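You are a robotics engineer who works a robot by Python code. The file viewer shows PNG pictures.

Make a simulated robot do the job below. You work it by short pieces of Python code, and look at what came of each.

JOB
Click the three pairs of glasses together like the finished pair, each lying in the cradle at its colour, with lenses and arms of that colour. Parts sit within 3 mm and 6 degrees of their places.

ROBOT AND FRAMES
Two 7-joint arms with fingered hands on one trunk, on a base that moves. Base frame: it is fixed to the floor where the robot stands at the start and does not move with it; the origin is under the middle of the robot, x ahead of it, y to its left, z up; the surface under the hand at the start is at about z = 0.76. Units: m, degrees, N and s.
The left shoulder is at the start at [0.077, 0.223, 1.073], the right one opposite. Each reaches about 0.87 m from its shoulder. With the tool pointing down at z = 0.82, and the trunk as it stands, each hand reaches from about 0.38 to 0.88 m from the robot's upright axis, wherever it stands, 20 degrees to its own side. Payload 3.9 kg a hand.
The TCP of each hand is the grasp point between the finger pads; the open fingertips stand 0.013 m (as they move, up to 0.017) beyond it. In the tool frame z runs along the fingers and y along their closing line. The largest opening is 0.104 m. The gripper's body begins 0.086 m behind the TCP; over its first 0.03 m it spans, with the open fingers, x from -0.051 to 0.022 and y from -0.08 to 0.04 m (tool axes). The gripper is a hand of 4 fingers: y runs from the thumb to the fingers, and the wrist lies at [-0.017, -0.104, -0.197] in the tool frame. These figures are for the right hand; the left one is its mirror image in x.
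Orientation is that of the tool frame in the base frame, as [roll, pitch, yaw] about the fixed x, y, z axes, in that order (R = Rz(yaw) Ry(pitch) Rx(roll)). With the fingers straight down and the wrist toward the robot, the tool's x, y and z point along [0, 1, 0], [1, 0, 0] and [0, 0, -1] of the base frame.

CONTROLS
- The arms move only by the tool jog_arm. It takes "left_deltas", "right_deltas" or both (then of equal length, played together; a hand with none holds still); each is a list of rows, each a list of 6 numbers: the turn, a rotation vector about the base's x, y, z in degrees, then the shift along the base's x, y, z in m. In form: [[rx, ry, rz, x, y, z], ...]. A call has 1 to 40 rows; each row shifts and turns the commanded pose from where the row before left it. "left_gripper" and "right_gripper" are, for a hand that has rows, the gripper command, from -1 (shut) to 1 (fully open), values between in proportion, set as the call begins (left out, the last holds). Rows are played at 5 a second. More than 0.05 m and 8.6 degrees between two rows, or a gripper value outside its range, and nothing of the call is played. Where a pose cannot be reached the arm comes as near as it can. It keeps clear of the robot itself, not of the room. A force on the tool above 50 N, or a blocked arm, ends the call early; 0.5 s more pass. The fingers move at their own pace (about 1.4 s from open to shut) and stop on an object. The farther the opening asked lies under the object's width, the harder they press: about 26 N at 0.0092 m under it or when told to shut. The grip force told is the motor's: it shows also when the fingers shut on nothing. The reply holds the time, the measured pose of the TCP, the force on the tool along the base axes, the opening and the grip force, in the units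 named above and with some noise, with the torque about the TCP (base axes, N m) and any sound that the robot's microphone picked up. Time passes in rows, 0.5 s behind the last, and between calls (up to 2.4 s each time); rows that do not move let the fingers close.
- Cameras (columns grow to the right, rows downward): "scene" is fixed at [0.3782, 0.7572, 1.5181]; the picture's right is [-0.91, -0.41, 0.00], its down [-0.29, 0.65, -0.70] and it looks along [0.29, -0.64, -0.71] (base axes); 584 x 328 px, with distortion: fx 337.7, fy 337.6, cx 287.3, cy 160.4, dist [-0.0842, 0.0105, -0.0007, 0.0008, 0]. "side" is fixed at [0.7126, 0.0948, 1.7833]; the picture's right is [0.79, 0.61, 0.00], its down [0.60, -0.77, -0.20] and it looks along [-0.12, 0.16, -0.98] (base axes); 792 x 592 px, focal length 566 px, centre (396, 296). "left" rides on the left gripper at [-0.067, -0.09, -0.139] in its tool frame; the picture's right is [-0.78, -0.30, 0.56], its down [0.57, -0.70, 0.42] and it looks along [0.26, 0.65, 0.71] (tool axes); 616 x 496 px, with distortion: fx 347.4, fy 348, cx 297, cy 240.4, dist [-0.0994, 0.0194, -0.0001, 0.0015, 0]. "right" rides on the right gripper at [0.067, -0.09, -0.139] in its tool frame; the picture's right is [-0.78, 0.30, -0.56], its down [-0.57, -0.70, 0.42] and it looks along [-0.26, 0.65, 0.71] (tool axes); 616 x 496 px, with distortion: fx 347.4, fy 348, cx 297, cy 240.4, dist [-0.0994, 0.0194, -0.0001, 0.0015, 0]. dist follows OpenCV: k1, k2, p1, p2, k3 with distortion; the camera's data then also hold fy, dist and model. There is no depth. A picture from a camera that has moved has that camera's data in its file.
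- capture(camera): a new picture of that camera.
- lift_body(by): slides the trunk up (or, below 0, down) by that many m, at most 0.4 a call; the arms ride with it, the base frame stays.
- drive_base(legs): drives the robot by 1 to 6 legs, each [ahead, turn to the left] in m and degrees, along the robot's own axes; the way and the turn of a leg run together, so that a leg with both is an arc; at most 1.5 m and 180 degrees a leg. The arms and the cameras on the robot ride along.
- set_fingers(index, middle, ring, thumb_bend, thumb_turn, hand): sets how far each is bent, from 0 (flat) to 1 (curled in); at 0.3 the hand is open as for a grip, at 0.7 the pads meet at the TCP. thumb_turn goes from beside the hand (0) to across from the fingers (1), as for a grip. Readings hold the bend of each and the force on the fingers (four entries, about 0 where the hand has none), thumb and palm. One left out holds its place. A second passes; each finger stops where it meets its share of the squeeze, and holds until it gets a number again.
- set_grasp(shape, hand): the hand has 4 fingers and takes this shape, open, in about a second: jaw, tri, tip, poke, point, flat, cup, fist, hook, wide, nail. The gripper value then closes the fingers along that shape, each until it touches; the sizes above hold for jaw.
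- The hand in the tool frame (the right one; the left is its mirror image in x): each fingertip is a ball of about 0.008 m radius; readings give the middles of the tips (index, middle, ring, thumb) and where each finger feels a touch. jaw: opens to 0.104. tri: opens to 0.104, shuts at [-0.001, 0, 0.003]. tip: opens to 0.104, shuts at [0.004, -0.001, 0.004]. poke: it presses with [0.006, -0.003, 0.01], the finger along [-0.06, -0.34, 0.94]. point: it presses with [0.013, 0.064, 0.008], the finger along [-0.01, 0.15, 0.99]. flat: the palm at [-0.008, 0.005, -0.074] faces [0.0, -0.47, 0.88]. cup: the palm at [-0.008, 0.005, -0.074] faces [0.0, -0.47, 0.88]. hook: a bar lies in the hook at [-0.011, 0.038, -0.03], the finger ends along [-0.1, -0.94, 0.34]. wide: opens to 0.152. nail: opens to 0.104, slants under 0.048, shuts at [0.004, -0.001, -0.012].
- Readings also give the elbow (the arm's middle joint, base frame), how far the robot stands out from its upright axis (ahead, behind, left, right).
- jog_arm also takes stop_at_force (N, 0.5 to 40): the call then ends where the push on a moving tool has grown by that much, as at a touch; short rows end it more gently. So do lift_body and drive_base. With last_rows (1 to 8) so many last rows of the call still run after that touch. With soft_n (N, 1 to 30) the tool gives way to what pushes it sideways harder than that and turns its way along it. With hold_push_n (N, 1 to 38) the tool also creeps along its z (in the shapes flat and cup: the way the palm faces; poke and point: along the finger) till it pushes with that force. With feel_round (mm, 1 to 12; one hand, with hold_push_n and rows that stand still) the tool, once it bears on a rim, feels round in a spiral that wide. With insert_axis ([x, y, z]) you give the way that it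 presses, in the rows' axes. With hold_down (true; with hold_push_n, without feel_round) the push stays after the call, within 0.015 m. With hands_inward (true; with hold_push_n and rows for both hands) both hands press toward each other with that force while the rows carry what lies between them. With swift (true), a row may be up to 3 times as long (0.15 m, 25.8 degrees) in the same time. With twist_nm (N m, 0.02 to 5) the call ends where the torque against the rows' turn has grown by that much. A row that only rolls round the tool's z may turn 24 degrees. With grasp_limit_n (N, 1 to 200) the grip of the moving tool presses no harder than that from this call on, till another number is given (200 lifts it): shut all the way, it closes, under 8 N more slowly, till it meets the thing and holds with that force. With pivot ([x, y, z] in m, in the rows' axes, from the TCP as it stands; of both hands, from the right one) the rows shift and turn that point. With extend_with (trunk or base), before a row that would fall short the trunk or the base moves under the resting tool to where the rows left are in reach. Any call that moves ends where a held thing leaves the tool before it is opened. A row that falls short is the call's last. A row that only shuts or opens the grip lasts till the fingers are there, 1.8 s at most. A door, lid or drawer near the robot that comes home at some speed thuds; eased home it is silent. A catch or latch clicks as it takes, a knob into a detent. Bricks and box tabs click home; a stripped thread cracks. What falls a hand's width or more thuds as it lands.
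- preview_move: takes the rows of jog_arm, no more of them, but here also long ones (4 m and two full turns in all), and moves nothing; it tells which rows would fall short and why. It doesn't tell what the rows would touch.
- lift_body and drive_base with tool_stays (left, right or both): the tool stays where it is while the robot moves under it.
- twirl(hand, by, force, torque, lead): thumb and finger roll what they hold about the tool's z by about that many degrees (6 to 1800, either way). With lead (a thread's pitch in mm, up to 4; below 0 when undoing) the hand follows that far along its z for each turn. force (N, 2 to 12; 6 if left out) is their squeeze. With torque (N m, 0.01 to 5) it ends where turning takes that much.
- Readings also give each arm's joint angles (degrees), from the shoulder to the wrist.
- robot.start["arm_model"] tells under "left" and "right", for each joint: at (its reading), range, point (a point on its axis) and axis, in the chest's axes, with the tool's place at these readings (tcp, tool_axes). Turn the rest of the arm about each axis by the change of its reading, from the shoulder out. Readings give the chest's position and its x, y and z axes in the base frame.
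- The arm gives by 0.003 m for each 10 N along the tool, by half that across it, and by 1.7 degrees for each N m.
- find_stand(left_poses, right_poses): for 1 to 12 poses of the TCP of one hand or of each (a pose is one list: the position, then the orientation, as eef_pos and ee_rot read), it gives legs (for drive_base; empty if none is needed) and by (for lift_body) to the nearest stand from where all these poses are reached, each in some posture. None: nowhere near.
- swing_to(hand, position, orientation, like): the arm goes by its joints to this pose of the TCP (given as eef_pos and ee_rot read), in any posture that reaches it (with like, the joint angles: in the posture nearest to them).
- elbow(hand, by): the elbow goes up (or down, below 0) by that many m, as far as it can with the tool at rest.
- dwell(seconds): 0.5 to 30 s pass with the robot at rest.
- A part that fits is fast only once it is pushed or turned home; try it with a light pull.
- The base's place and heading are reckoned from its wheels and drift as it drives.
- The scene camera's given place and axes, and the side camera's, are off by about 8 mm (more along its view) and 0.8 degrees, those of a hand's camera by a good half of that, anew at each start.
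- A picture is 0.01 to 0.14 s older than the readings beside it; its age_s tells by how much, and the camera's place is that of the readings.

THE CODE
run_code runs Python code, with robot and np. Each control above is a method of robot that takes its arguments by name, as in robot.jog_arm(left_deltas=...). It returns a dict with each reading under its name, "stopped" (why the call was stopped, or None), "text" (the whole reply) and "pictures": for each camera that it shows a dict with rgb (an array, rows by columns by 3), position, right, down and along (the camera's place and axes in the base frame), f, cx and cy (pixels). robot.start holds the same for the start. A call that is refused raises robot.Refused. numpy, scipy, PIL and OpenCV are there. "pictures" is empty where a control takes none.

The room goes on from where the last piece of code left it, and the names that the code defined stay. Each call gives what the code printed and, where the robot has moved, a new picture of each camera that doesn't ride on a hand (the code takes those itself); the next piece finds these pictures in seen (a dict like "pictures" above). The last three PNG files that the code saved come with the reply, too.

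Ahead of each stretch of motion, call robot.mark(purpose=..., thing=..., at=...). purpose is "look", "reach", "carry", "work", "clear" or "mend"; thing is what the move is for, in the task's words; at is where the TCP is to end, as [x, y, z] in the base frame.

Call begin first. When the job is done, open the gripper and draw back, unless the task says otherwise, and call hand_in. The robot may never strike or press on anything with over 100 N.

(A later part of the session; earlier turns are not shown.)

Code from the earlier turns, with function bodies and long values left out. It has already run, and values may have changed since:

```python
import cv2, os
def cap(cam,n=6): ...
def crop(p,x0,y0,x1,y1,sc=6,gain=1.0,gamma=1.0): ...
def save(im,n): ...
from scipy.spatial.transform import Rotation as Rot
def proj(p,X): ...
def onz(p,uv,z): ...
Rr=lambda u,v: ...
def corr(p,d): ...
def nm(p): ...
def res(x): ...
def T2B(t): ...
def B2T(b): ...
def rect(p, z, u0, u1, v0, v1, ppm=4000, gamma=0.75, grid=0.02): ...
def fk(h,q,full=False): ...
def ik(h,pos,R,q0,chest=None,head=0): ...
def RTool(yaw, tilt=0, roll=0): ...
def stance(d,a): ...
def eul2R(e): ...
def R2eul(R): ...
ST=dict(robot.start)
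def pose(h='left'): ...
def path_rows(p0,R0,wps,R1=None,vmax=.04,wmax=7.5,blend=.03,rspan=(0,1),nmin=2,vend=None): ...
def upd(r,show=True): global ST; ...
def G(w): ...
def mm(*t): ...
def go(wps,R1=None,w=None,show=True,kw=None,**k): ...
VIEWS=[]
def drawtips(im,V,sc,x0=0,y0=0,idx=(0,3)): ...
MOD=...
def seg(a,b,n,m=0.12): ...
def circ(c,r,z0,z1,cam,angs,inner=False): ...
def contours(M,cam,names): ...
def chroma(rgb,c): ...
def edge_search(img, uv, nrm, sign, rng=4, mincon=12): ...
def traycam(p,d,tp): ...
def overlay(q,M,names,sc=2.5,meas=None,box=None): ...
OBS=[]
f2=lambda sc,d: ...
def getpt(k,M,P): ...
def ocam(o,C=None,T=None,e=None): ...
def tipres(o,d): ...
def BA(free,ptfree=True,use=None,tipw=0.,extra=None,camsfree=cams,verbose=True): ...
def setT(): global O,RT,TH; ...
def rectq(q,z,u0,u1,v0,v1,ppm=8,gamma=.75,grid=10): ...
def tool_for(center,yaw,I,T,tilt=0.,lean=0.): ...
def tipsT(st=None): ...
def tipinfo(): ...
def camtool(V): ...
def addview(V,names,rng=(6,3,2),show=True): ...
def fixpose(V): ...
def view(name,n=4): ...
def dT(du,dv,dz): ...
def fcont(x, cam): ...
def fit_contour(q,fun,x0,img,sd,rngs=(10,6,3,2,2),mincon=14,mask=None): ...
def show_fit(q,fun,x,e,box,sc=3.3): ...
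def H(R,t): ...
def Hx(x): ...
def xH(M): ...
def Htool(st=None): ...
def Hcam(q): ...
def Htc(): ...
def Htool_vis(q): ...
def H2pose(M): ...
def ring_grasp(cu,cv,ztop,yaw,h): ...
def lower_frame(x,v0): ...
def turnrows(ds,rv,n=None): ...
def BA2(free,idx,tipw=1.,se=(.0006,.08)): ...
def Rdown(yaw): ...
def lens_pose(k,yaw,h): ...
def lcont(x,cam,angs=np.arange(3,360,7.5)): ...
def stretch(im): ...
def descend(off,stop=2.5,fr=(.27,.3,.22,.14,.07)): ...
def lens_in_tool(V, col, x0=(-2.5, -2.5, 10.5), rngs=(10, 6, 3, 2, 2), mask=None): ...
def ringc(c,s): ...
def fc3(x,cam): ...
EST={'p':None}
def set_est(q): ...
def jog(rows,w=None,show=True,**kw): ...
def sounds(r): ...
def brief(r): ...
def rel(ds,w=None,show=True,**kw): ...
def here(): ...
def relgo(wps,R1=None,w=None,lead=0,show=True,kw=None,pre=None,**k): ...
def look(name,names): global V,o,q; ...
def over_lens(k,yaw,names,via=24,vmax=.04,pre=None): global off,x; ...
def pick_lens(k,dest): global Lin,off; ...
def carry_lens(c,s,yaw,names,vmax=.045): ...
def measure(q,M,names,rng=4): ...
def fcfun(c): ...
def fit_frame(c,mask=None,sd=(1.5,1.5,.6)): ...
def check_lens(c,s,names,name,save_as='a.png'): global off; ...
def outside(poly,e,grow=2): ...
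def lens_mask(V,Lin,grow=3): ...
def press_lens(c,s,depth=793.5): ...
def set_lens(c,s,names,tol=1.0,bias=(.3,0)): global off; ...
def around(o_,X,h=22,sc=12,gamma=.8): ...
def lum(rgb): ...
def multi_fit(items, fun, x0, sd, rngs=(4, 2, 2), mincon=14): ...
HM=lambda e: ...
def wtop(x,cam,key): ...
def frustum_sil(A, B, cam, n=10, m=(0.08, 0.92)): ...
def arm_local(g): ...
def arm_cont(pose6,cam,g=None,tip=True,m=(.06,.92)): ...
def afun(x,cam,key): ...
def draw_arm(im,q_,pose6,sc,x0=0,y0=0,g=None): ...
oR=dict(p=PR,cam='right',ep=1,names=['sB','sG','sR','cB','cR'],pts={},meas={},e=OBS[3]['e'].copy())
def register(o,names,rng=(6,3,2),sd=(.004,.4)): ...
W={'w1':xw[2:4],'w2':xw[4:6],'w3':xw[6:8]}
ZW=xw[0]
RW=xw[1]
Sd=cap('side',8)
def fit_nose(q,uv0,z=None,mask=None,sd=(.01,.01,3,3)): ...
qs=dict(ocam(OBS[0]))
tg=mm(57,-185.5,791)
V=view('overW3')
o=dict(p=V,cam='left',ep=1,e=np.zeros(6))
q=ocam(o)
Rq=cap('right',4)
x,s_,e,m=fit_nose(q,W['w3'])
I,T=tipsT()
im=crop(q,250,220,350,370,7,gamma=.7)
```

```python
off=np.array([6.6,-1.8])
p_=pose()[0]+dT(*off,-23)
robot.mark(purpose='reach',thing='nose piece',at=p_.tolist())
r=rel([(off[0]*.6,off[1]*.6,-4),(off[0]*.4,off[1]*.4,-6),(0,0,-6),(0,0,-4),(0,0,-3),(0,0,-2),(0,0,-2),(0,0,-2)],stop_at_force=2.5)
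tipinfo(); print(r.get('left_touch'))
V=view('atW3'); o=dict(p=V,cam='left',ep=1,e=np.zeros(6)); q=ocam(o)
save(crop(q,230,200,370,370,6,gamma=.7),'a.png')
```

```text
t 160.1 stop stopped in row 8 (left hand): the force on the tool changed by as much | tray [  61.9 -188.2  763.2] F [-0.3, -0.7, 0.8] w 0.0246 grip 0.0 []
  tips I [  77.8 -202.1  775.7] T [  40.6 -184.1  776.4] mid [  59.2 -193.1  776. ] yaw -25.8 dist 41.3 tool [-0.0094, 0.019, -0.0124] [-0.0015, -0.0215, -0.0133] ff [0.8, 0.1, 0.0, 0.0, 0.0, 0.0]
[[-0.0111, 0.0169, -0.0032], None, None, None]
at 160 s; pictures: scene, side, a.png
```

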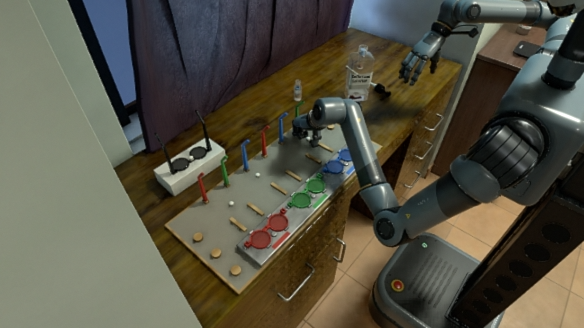

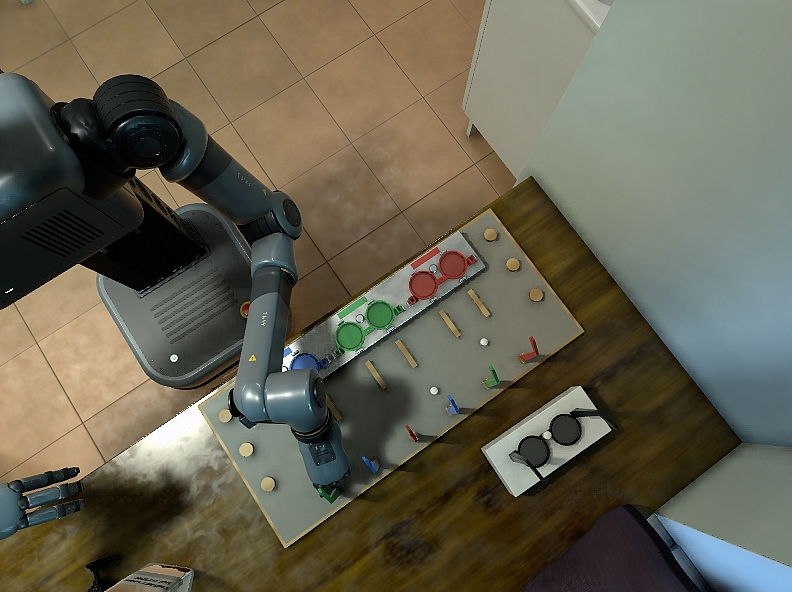

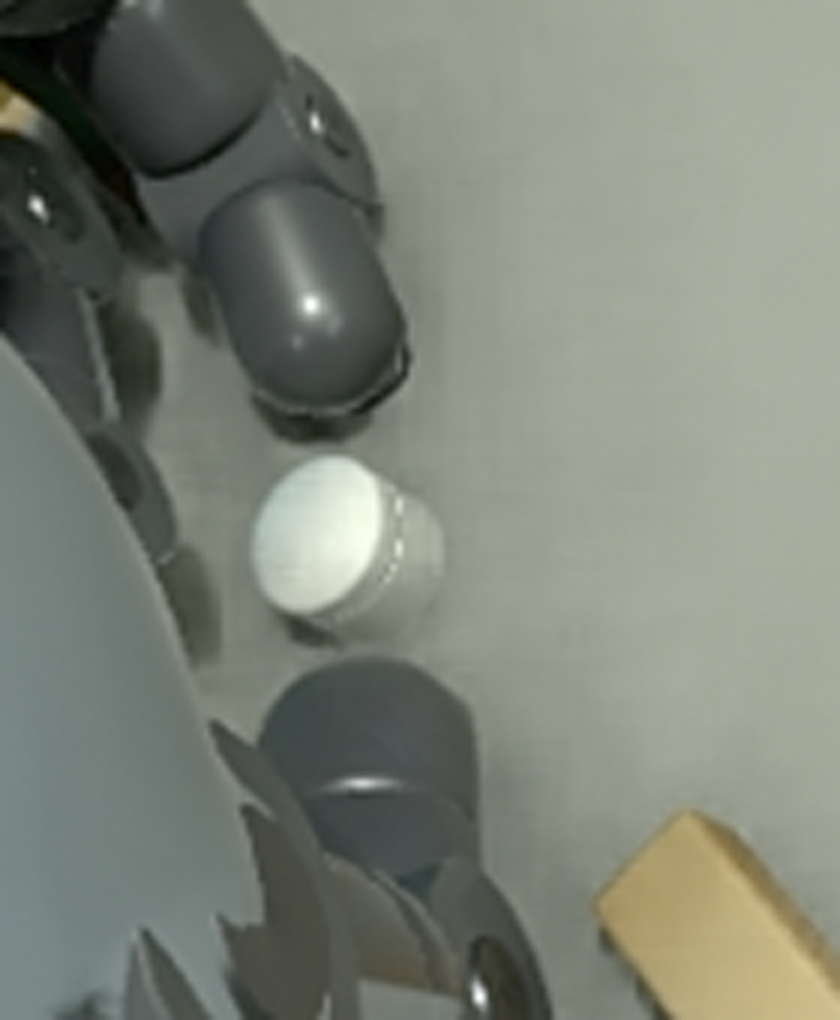

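```python
x,s_,e,m=fit_nose(q,(61.5,-191),z=775.5,sd=(3,.01,3,3)); print(x,s_,len(e),m)
x2,s_,e,m=fit_nose(q,(61.5,-191),z=775.5); print(x2,s_,len(e),m)
Hi=np.linalg.inv(Htool())
for xx in (x,x2): print('in tool',(Hi@[xx[2],xx[3],xx[0],1])[:3])
print(ST['left_fingertips'])
```

```text
[ 776.8243    6.3914   60.6391 -190.9427] [0.8781 0.01   0.7497 0.2669] 24 0.05558392875462501
[ 775.5001    6.3938   61.7658 -190.5532] [0.01   0.0098 0.0741 0.0675] 24 0.12952758619683746
in tool [ -2.9594  -0.4075 -13.6318]
in tool [ -2.2972   0.5753 -12.3013]
[[-0.0094, 0.019, -0.0124], [0.0104, -0.0041, -0.0456], [0.0302, -0.0065, -0.0535], [-0.0015, -0.0215, -0.0133]]
at 160 s; pictures: none, as the robot has not moved
```

```python
robot.mark(purpose='reach',thing='nose piece',at=(pose()[0]+dT(.4,1.5,0)).tolist())
r=rel([(.4,1.5,0),(0,0,0),(0,0,0),(0,0,0),(0,0,0),(0,0,0)],w=0,grasp_limit_n=6,hold_push_n=2)
tipinfo(); print(r.get('left_touch'))
V=view('gripW3'); o=dict(p=V,cam='left',ep=1,e=np.zeros(6)); q=ocam(o)
save(crop(q,230,200,370,370,6,gamma=.7),'a.png')
```

```text
t 161.8 stop  | tray [  62.3 -185.3  764.8] F [0.8, -0.8, 2.0] w 0.0079 grip 6.1 []
  tips I [  69.  -195.8  776.4] T [  47.8 -181.1  778.8] mid [  58.4 -188.4  777.6] yaw -34.8 dist 26.0 tool [-0.0084, 0.0092, -0.0116] [0.0004, -0.0151, -0.0141] ff [5.9, 0.0, 0.0, 0.1, 4.9, 0.0]
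[[-0.0053, 0.0052, -0.0102], None, None, [-0.002, -0.0092, -0.013]]
at 162 s; pictures: scene, side, a.png
```

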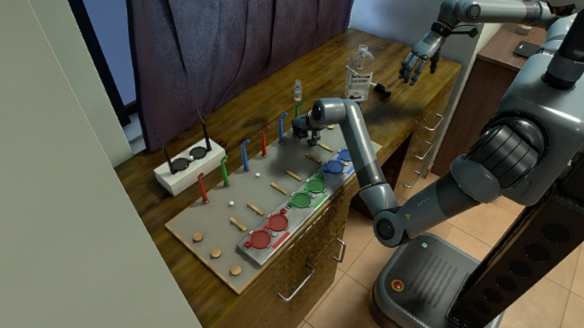

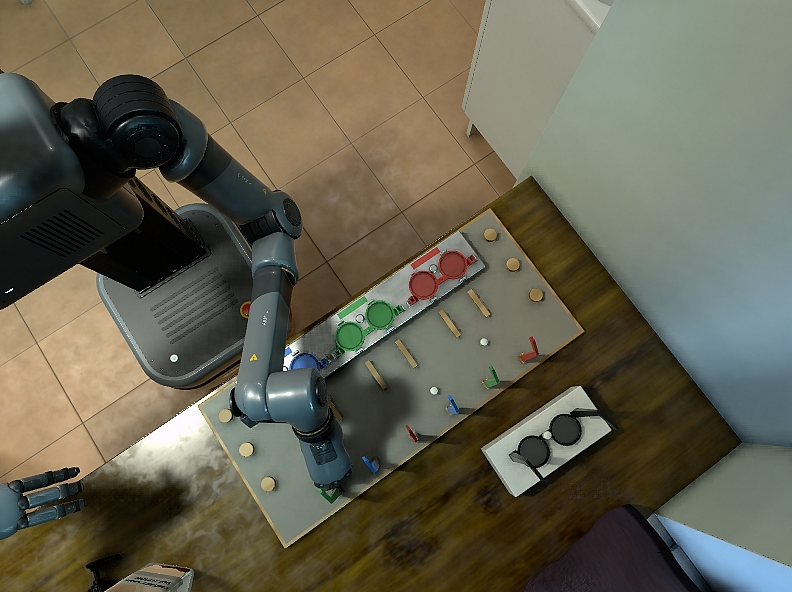

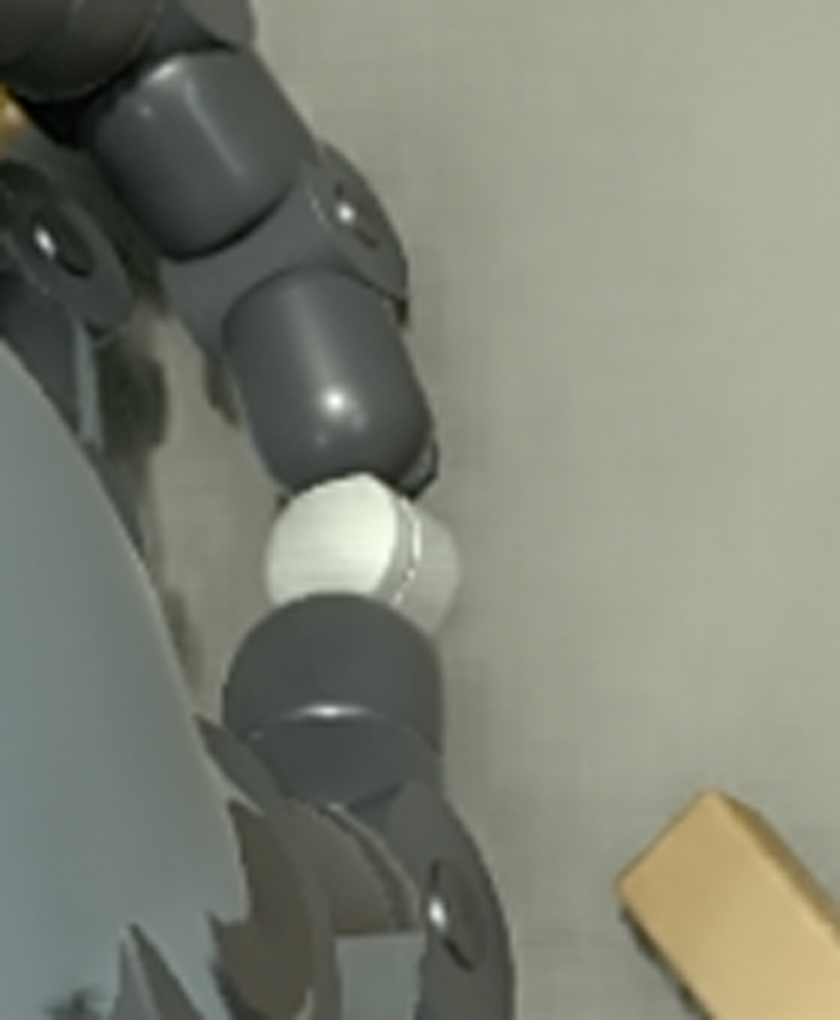

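```python
def stud(c):
    a=np.radians(MOD['c'+c+'a']); return np.array([MOD['c'+c+'u'],MOD['c'+c+'v']])+11.7*np.array([np.cos(a),np.sin(a)])
st_=stud('B'); tg=mm(st_[0]+2.9,st_[1]+3.1,802)
robot.mark(purpose='carry',thing='nose piece',at=tg.tolist())
r=rel([(0,0,7),(-1,0,8)])
tipinfo(); print(r.get('left_touch'))
ff=r['left_finger forces']
if ff[0]>3 and ff[4]>3 and r['left_gripper_width']>.005:
    r=relgo([mm(15,-176,808),mm(-55,-163,811),tg],vmax=.022)
    tipinfo(); print(r.get('left_touch'))
    look('overSB',['sB','cB','sG','cG'])
else:
    V=view('liftW3'); o=dict(p=V,cam='left',ep=1,e=np.zeros(6)); q=ocam(o)
save(crop(q,230,200,400,370,6,gamma=.7),'a.png'); save(crop(q,0,0,616,496,1.6,gamma=.7),'b.png')
```

```text
t 162.5 stop  | tray [  60.9 -186.9  777.7] F [0.1, 0.4, 0.5] w 0.0076 grip 5.4 []
  tips I [  67.6 -197.4  789.3] T [  46.4 -182.6  791.7] mid [  57.  -190.   790.5] yaw -34.9 dist 26.0 tool [-0.0084, 0.0092, -0.0116] [0.0004, -0.0151, -0.0141] ff [4.5, 0.0, 0.0, 0.0, 4.5, 0.1]
[[-0.0056, 0.004, -0.012], None, None, [-0.0017, -0.0089, -0.0128]]
t 164.9 stop  | tray [ -74.8 -160.8  800.8] F [0.0, -0.1, -0.3] w 0.0076 grip 5.5 []
  miss [-0.3 -1.2 -1.2] rows 10 joints [-1.5, 22.9, -18.1, 138.8, 13.5, -91.4, 17.4]
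  tips I [ -68.2 -171.3  812.4] T [ -89.4 -156.5  814.8] mid [ -78.8 -163.9  813.6] yaw -34.9 dist 26.0 tool [-0.0084, 0.0092, -0.0116] [0.0004, -0.0151, -0.0141] ff [4.5, 0.1, 0.0, 0.1, 4.7, 0.0]
[[-0.0062, 0.0041, -0.0118], None, None, [-0.0019, -0.0087, -0.0133]]
view overSB e [-1.1 -0.2 -0.1] [-0.25  0.15  0.04] TCP shift [-0.14  0.8   0.28] {'sB': 24, 'cB': 20, 'cG': 8}
at 165 s; pictures: scene, side, a.png, b.png
```

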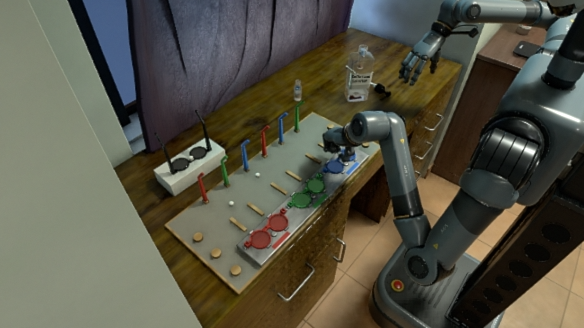

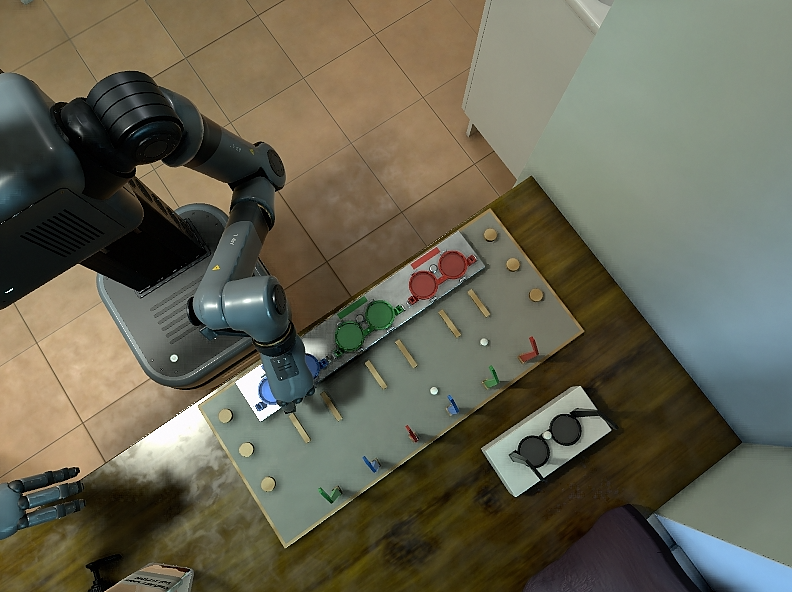

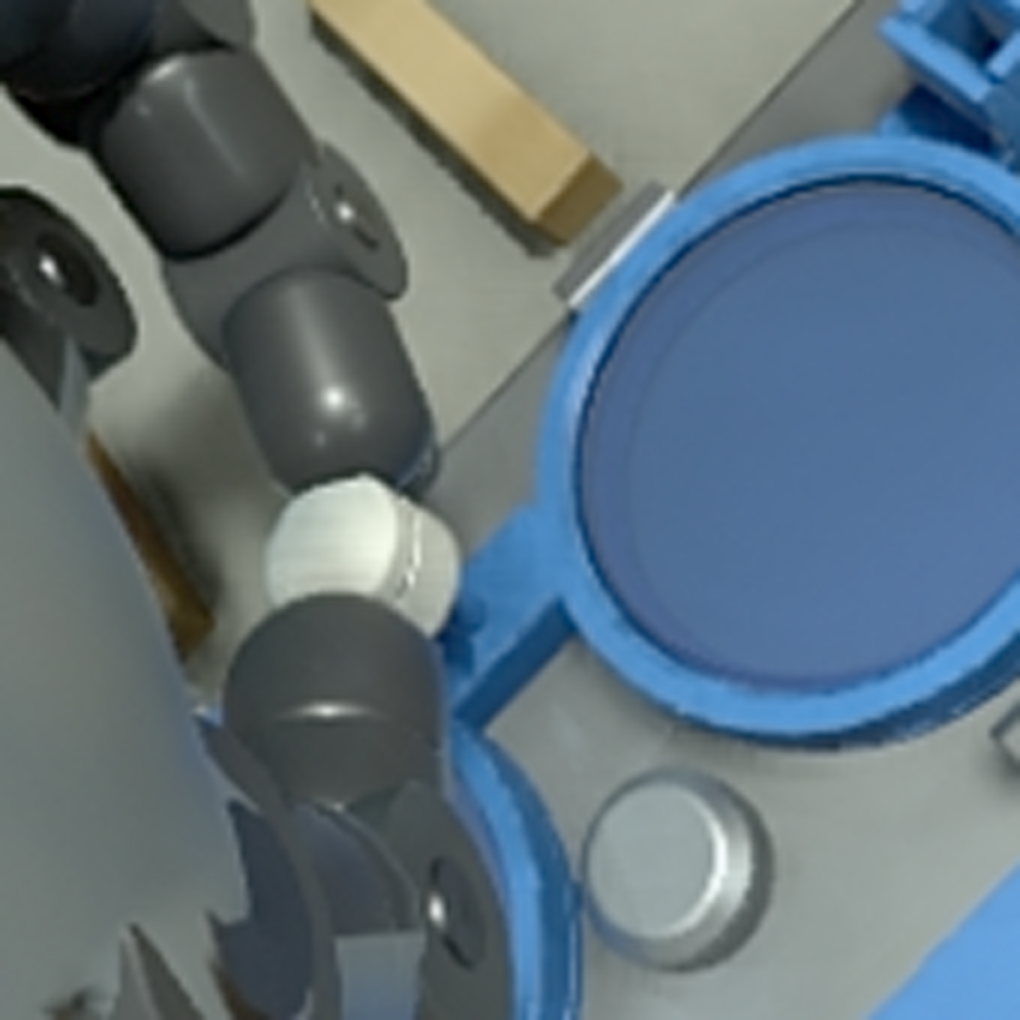

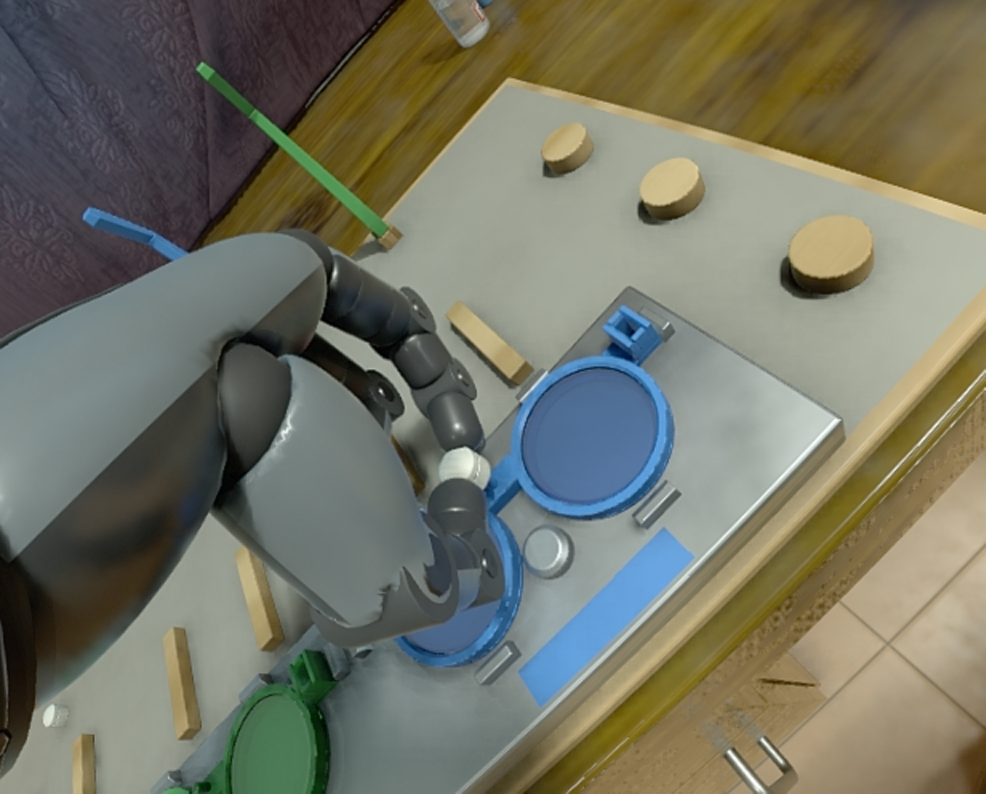

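```python
def vq(name,i=-1):
    V_=[v for v in VIEWS if v['name']==name][i]; return ocam(dict(p=V_,cam='left',ep=1,e=np.zeros(6)))
def nose_cont(x,cam,key=None,h=None,rb=None):
    # x: u,v,z(top centre), rx, ry (deg)
    h=h or NG['h']; rb=rb or NG['rb']
    Rn=Rot.from_euler('xy',x[3:5],degrees=True).as_matrix(); c=np.array(x[:3]); cl=Rn.T@(cam-c)
    a=np.radians(np.arange(0,360,10)); n=np.c_[np.cos(a),np.sin(a),0*a]; t=np.c_[-n[:,1],n[:,0],0*a]
    a2=np.arctan2(cl[1],cl[0])+np.radians(np.arange(-70,71,7)); n2=np.c_[np.cos(a2),np.sin(a2),0*a2]; t2=np.c_[-n2[:,1],n2[:,0],0*a2]
    X=np.vstack([RW*n,rb*n2-[0,0,h]]); return X@Rn.T+c,np.vstack([t,t2])@Rn.T,np.vstack([n,n2])@Rn.T,np.ones(len(X))
NG=dict(h=9.1,rb=6.4)
x,e=fit_frame('B',mask=lambda e:(e[:,0]>312)&(e[:,1]<325))
HT=Htool_vis(q); p0=(HT@[-4.05,-2.3,-12.3,1])[:3]; print('prior',p0,'stud',stud('B'))
def white(rgb): return rgb.astype(np.float32)[...,0]
def nmask(e):
    return (np.hypot(e[:,0]-286,e[:,1]-318)>20.5)&(np.hypot(e[:,0]-286,e[:,1]-266)>17.5)
for sd in [(3,3,3,.1,.1),(3,3,3,5,5),(3,3,.01,5,5)]:
    x,s_,e,m=fit_contour(q,nose_cont,[*p0,0,0],white(q['rgb']),sd,rngs=(4,2,2),mincon=10,mask=nmask)
    print(np.round(x,2),np.round(s_,2),len(e),round(m,2),'tool',np.round((np.linalg.inv(HT)@[*x[:3],1])[:3],2))
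box=np.array([260,260,340,335])
im=show_fit(q,nose_cont,x,e,box,12)
for z_ in (791.9,795.9):
    X,_=circ(stud('B'),1.8,z_,z_,q['position'],np.arange(0,360,30))
    for a in (proj(q,X)-box[:2]+.5)*12: cv2.circle(im,(int(a[0]),int(a[1])),2,(255,0,0),-1)
save(im,'a.png')
Rq=cap('right',6); save(crop(Rq,240,60,380,180,8,gamma=.7),'b.png')
```

```text
frame B [ -88.85 -162.87    1.65] [0.34 0.08 0.58] 25 0.25
prior [ -78.2149 -163.369   813.369 ] stud [ -77.1521 -162.5351]
[ -77.06 -162.48  813.17    0.01    0.01] [0.57 0.2  0.71 0.1  0.1 ] 30 0.09 tool [ -2.9   -1.42 -12.09]
[ -77.23 -162.67  813.47    1.64    1.56] [0.55 0.23 0.7  1.16 1.12] 31 0.06 tool [ -3.12  -1.53 -12.4 ]
[ -77.15 -162.64  813.37    1.6     1.52] [0.1  0.11 0.01 1.14 1.09] 31 0.06 tool [ -3.07  -1.46 -12.3 ]
at 165 s; pictures: a.png, b.png
```

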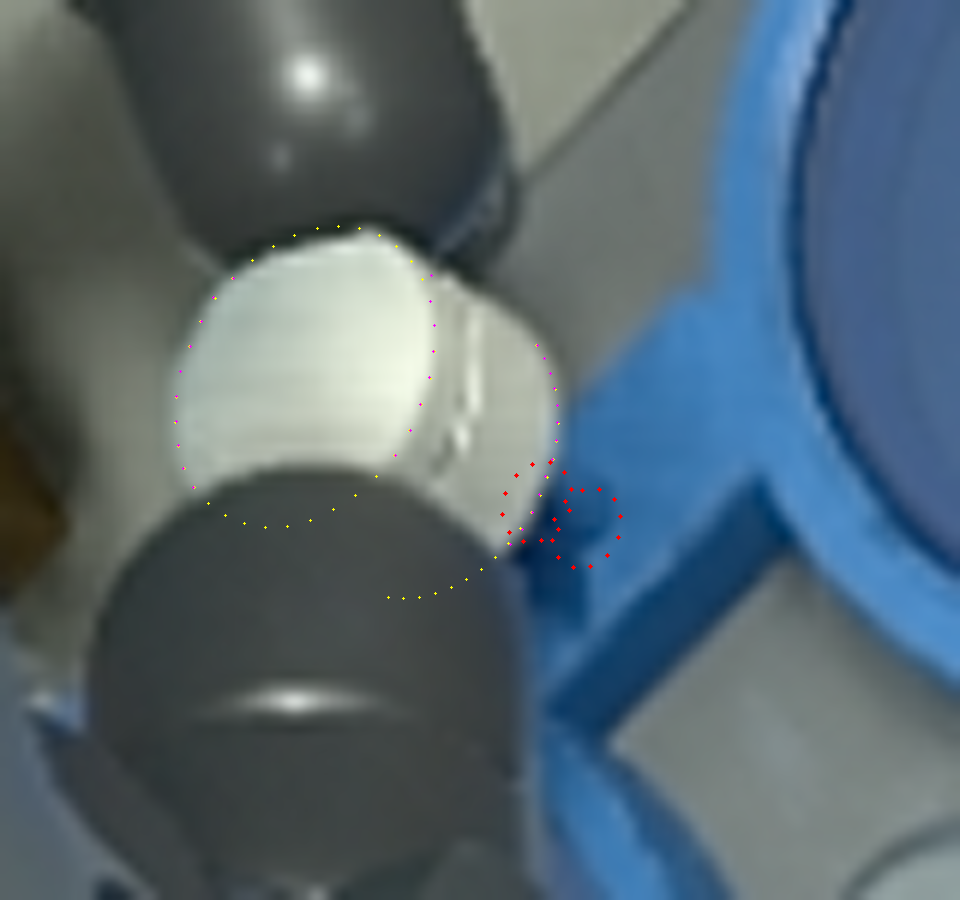

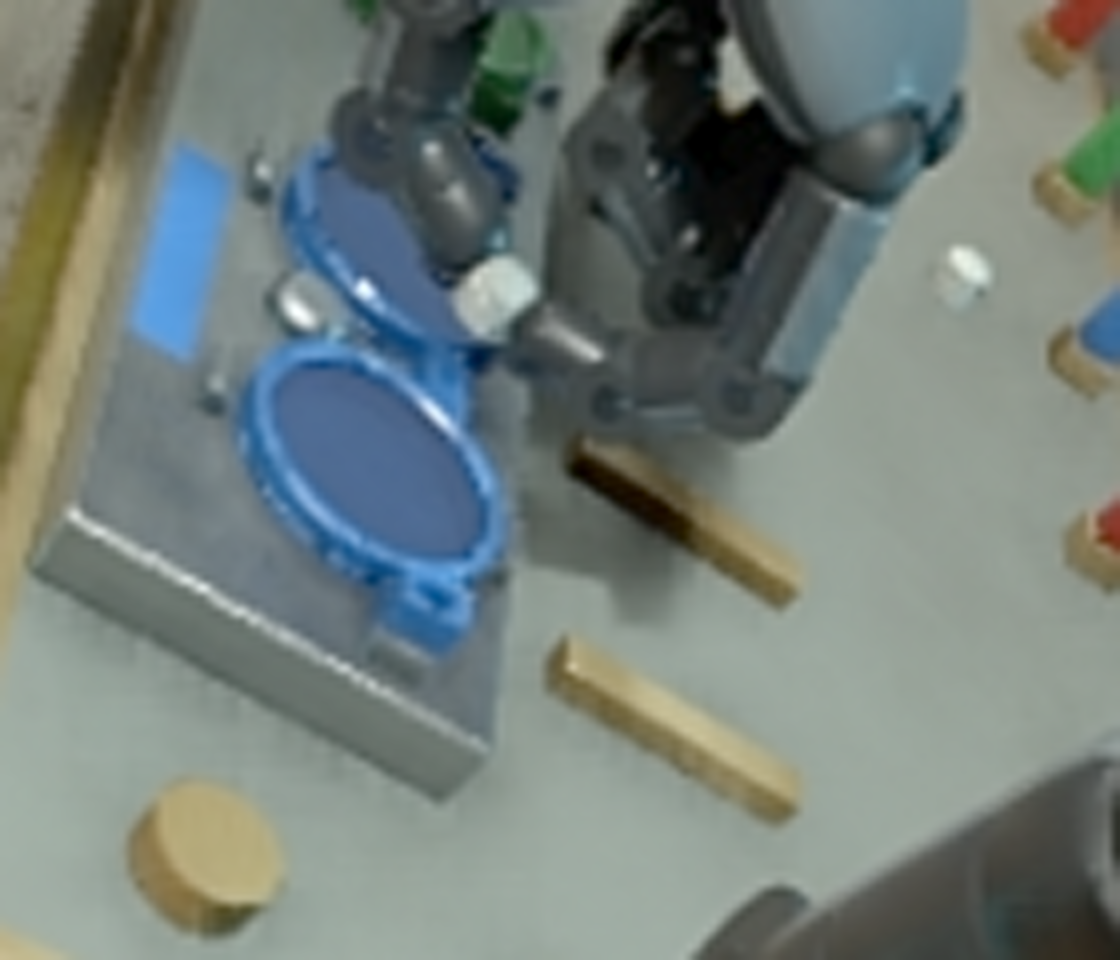

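```python
xn=x.copy(); NIN=(np.linalg.inv(HT)@[*xn[:3],1])[:3]
print(oR.keys(), oR['cam'], oR['e'], oR['names'])
def rview(names,n=6):
    p=cap('right',n)
    for k in ('position','right','down','along'): p[k]=oR['p'][k]
    o2=dict(oR); o2['p']=p; o2['e']=oR['e'].copy(); return register(o2,names),o2
qr,o2=rview(['sB','cB','sG','cG'])
print({k:int(m[2].sum()) for k,m in o2['meas'].items()}, np.round((o2['e']-oR['e'])[:3]*1000,1),np.round(np.degrees((o2['e']-oR['e'])[3:]),2))
box=np.array([270,80,325,140]); im=crop(qr,*box,16,gamma=.8)
def dots(im,q_,X,box,sc,col,r=1):
    for a in (proj(q_,X)-box[:2]+.5)*sc:
        if np.abs(a).max()<5000: cv2.circle(im,(int(a[0]),int(a[1])),r,col,-1)
dots(im,qr,nose_cont(xn,qr['position'])[0],box,16,(255,0,255),2)
for z_ in (791.9,795.9): dots(im,qr,circ(stud('B'),1.8,z_,z_,q['position'],np.arange(0,360,30))[0],box,16,(255,0,0),2)
dots(im,qr,fcfun('B')([MOD['cBu'],MOD['cBv'],MOD['cBa']],qr['position'])[0],box,16,(255,255,0),2)
save(im,'a.png')
```

```text
dict_keys(['p', 'cam', 'ep', 'names', 'pts', 'meas', 'e']) right [ 0.0017 -0.0053  0.0098  0.0026 -0.0158  0.0122] ['sB', 'sG', 'sR', 'cB', 'cR']
{'sB': 24, 'cB': 29, 'sG': 24, 'cG': 9} [ 3.3 -0.5 -4.5] [-0.24 -0.34  0.02]
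at 165 s; pictures: a.png
```

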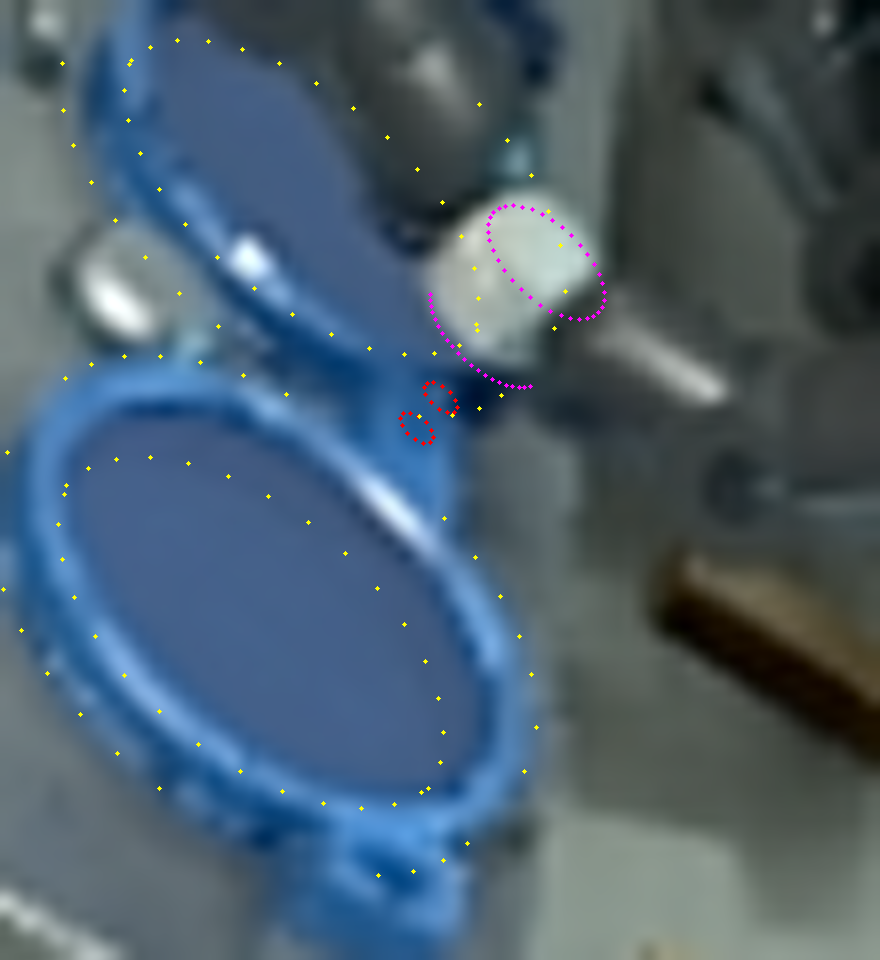

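```python
def nose_state(c,name,names,fmask=None,show=True):
    global xn
    look(name,names)
    fit_frame(c,mask=fmask or (lambda e:(e[:,0]>312)&(e[:,1]<325)))
    HT=Htool_vis(q); p0=(HT@[*NIN,1])[:3]
    x,s_,e,m=fit_contour(q,nose_cont,[*p0,0,0],white(q['rgb']),(3,3,.7,6,6),rngs=(4,2,2),mincon=10,mask=nmask)
    bot=x[:3]-Rot.from_euler('xy',x[3:5],degrees=True).as_matrix()[:,2]*NG['h']
    print('nose',np.round(x,2),np.round(s_,2),len(e),round(m,2),'tool',np.round((np.linalg.inv(HT)@[*x[:3],1])[:3],2),'bottom',np.round(bot,2),'off',np.round(bot[:2]-stud(c),2))
    xn=x; box=np.array([255,255,345,340]); im=show_fit(q,nose_cont,x,e,box,10)
    for z_ in (791.9,795.9): dots(im,q,circ(stud(c),1.8,z_,z_,q['position'],np.arange(0,360,30))[0],box,10,(255,0,0),2)
    save(im,'a.png'); return bot
robot.mark(purpose='carry',thing='nose piece',at=(pose()[0]+dT(0,0,-12)).tolist())
r=rel([(-.3,0,-4),(0,0,-3),(0,0,-2),(0,0,-1.5),(0,0,-1.5),(0,0,-1.5),(0,0,-1.5)],stop_at_force=2)
tipinfo(); print(r.get('left_touch'))
bot=nose_state('B','onSB',['sB','cB','sG','cG'])
Rq=cap('right',6); save(crop(Rq,260,70,340,150,12,gamma=.7),'b.png')
```

```text
t 166.3 stop stopped in row 4 (left hand): the force on the tool changed by as much | tray [ -75.8 -159.5  793.2] F [0.1, 0.1, 1.0] w 0.008 grip 6.4 []
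  tips I [ -69.2 -170.   804.8] T [ -90.4 -155.2  807.2] mid [ -79.8 -162.6  806. ] yaw -34.8 dist 26.0 tool [-0.0084, 0.0092, -0.0116] [0.0004, -0.0151, -0.0141] ff [5.0, 0.0, 0.0, 0.0, 5.0, 0.1]
[[-0.0058, 0.0045, -0.0107], None, None, [-0.002, -0.0084, -0.0125]]
view onSB e [-0.3 -0.4  0.8] [-0.16  0.11  0.03] TCP shift [ 0.41  0.14 -0.55] {'sB': 24, 'cB': 21, 'cG': 9}
frame B [ -88.67 -162.73    1.66] [0.34 0.07 0.58] 23 0.13
nose [ -78.05 -162.06  805.81    1.82    0.59] [0.41 0.19 0.51 1.19 1.12] 30 0.09 tool [ -3.29  -1.81 -13.17] bottom [ -78.15 -161.77  796.71] off [-1.18  0.61]
at 166 s; pictures: scene, side, a.png, b.png
```

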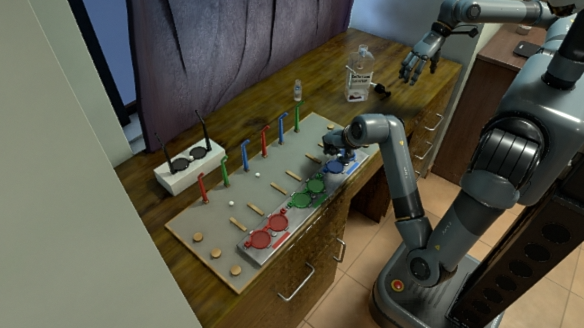

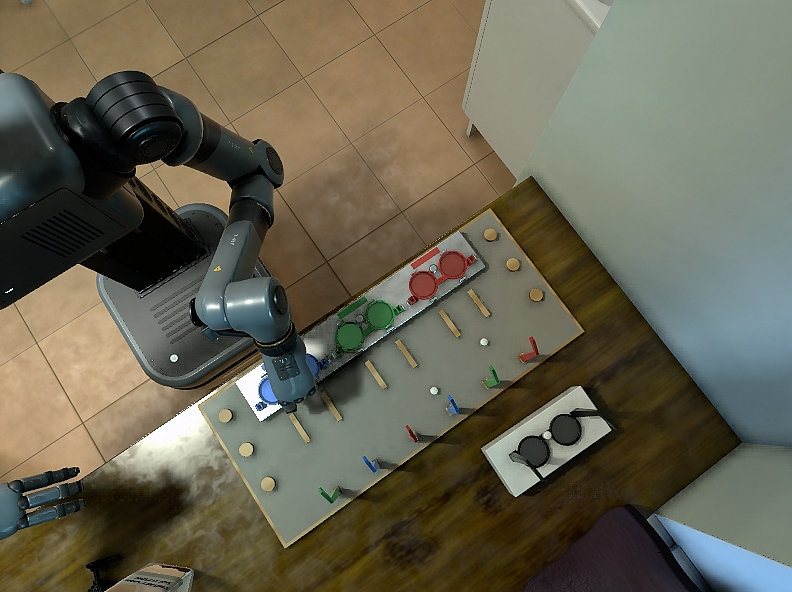

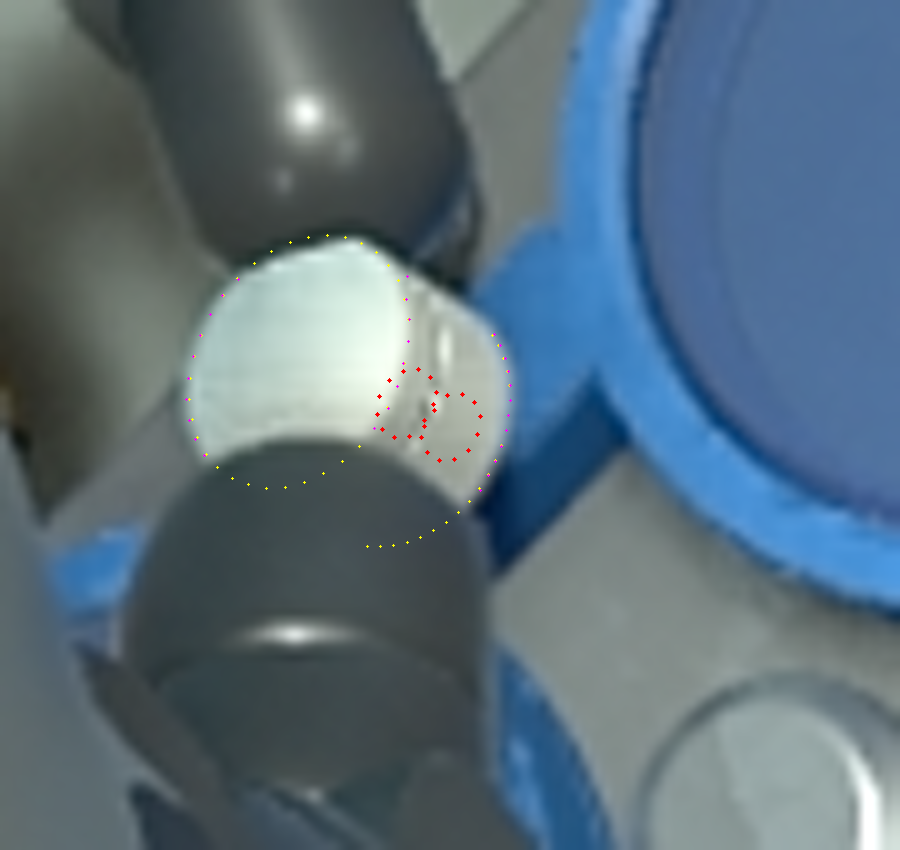

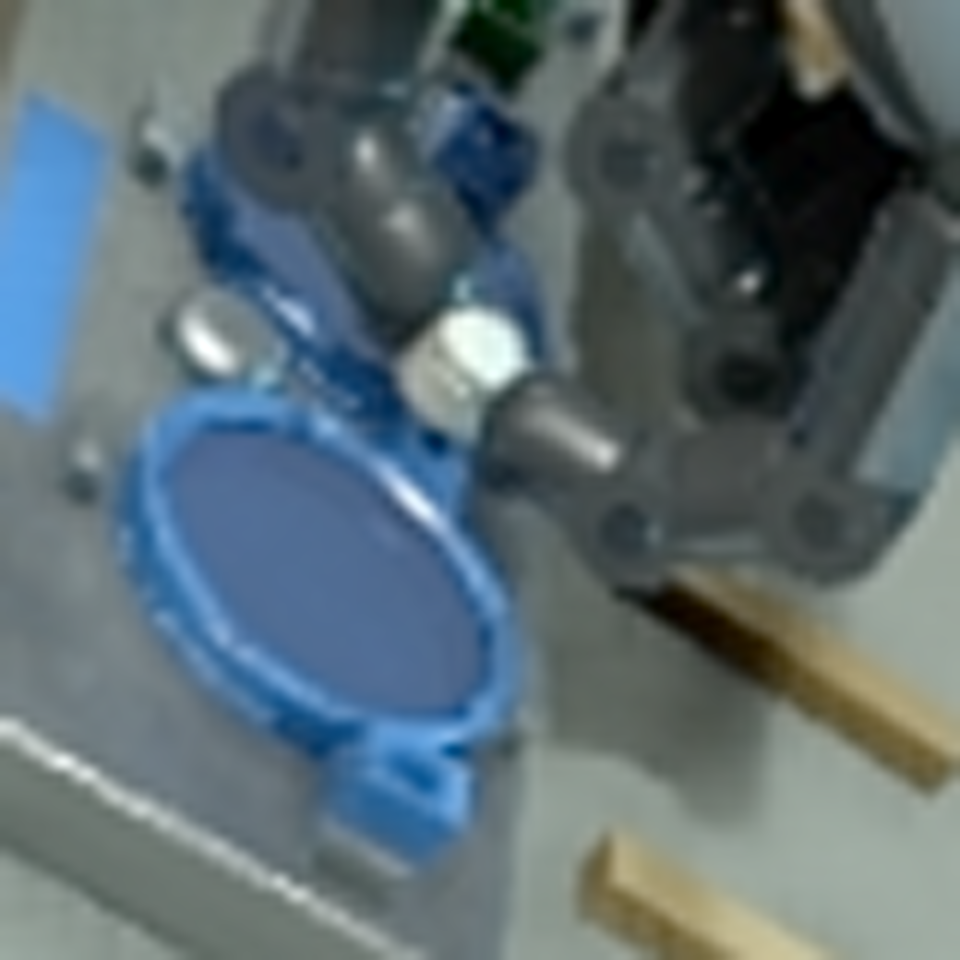

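```python
robot.mark(purpose='work',thing='nose piece',at=(pose()[0]+dT(.9,-.8,-4)).tolist())
r=rel([(1.0,-.9,0),(0,0,-1),(0,0,-1.5),(0,0,-1.5),(0,0,-1.5),(0,0,-1.5),(0,0,-1.5)],stop_at_force=4)
tipinfo(); print(r.get('left_touch'))
bot=nose_state('B','onSB2',['sB','cB','sG','cG'])
Rq=cap('right',6); save(crop(Rq,260,70,340,150,12,gamma=.7),'b.png')
```

```text
t 168.4 stop stopped in row 7 (left hand): the force on the tool changed by as much | tray [ -73.2 -160.9  787.5] F [1.0, -0.3, 1.1] w 0.0081 grip 6.4 []
  tips I [ -66.5 -171.4  799.1] T [ -89.1 -157.8  800.9] mid [ -77.8 -164.6  800. ] yaw -31.2 dist 26.4 tool [-0.0084, 0.0092, -0.0116] [-0.001, -0.0161, -0.0135] ff [6.1, 0.0, 0.0, 0.1, 5.2, 0.0]
[[-0.0061, 0.0033, -0.0102], None, None, [-0.0032, -0.0079, -0.0136]]
view onSB2 e [-0.1  0.4  0.5] [-0.09  0.02 -0.02] TCP shift [ 0.04  0.57 -0.57] {'sB': 24, 'cB': 20, 'cG': 8}
frame B [ -88.58 -162.71    1.67] [0.34 0.07 0.58] 22 0.08
nose [ -75.49 -163.23  800.3     6.54   -3.37] [0.42 0.19 0.52 1.22 1.19] 30 0.1 tool [ -3.34  -1.49 -13.38] bottom [ -74.96 -162.2   791.27] off [1.92 0.17]
at 168 s; pictures: scene, side, a.png, b.png
```

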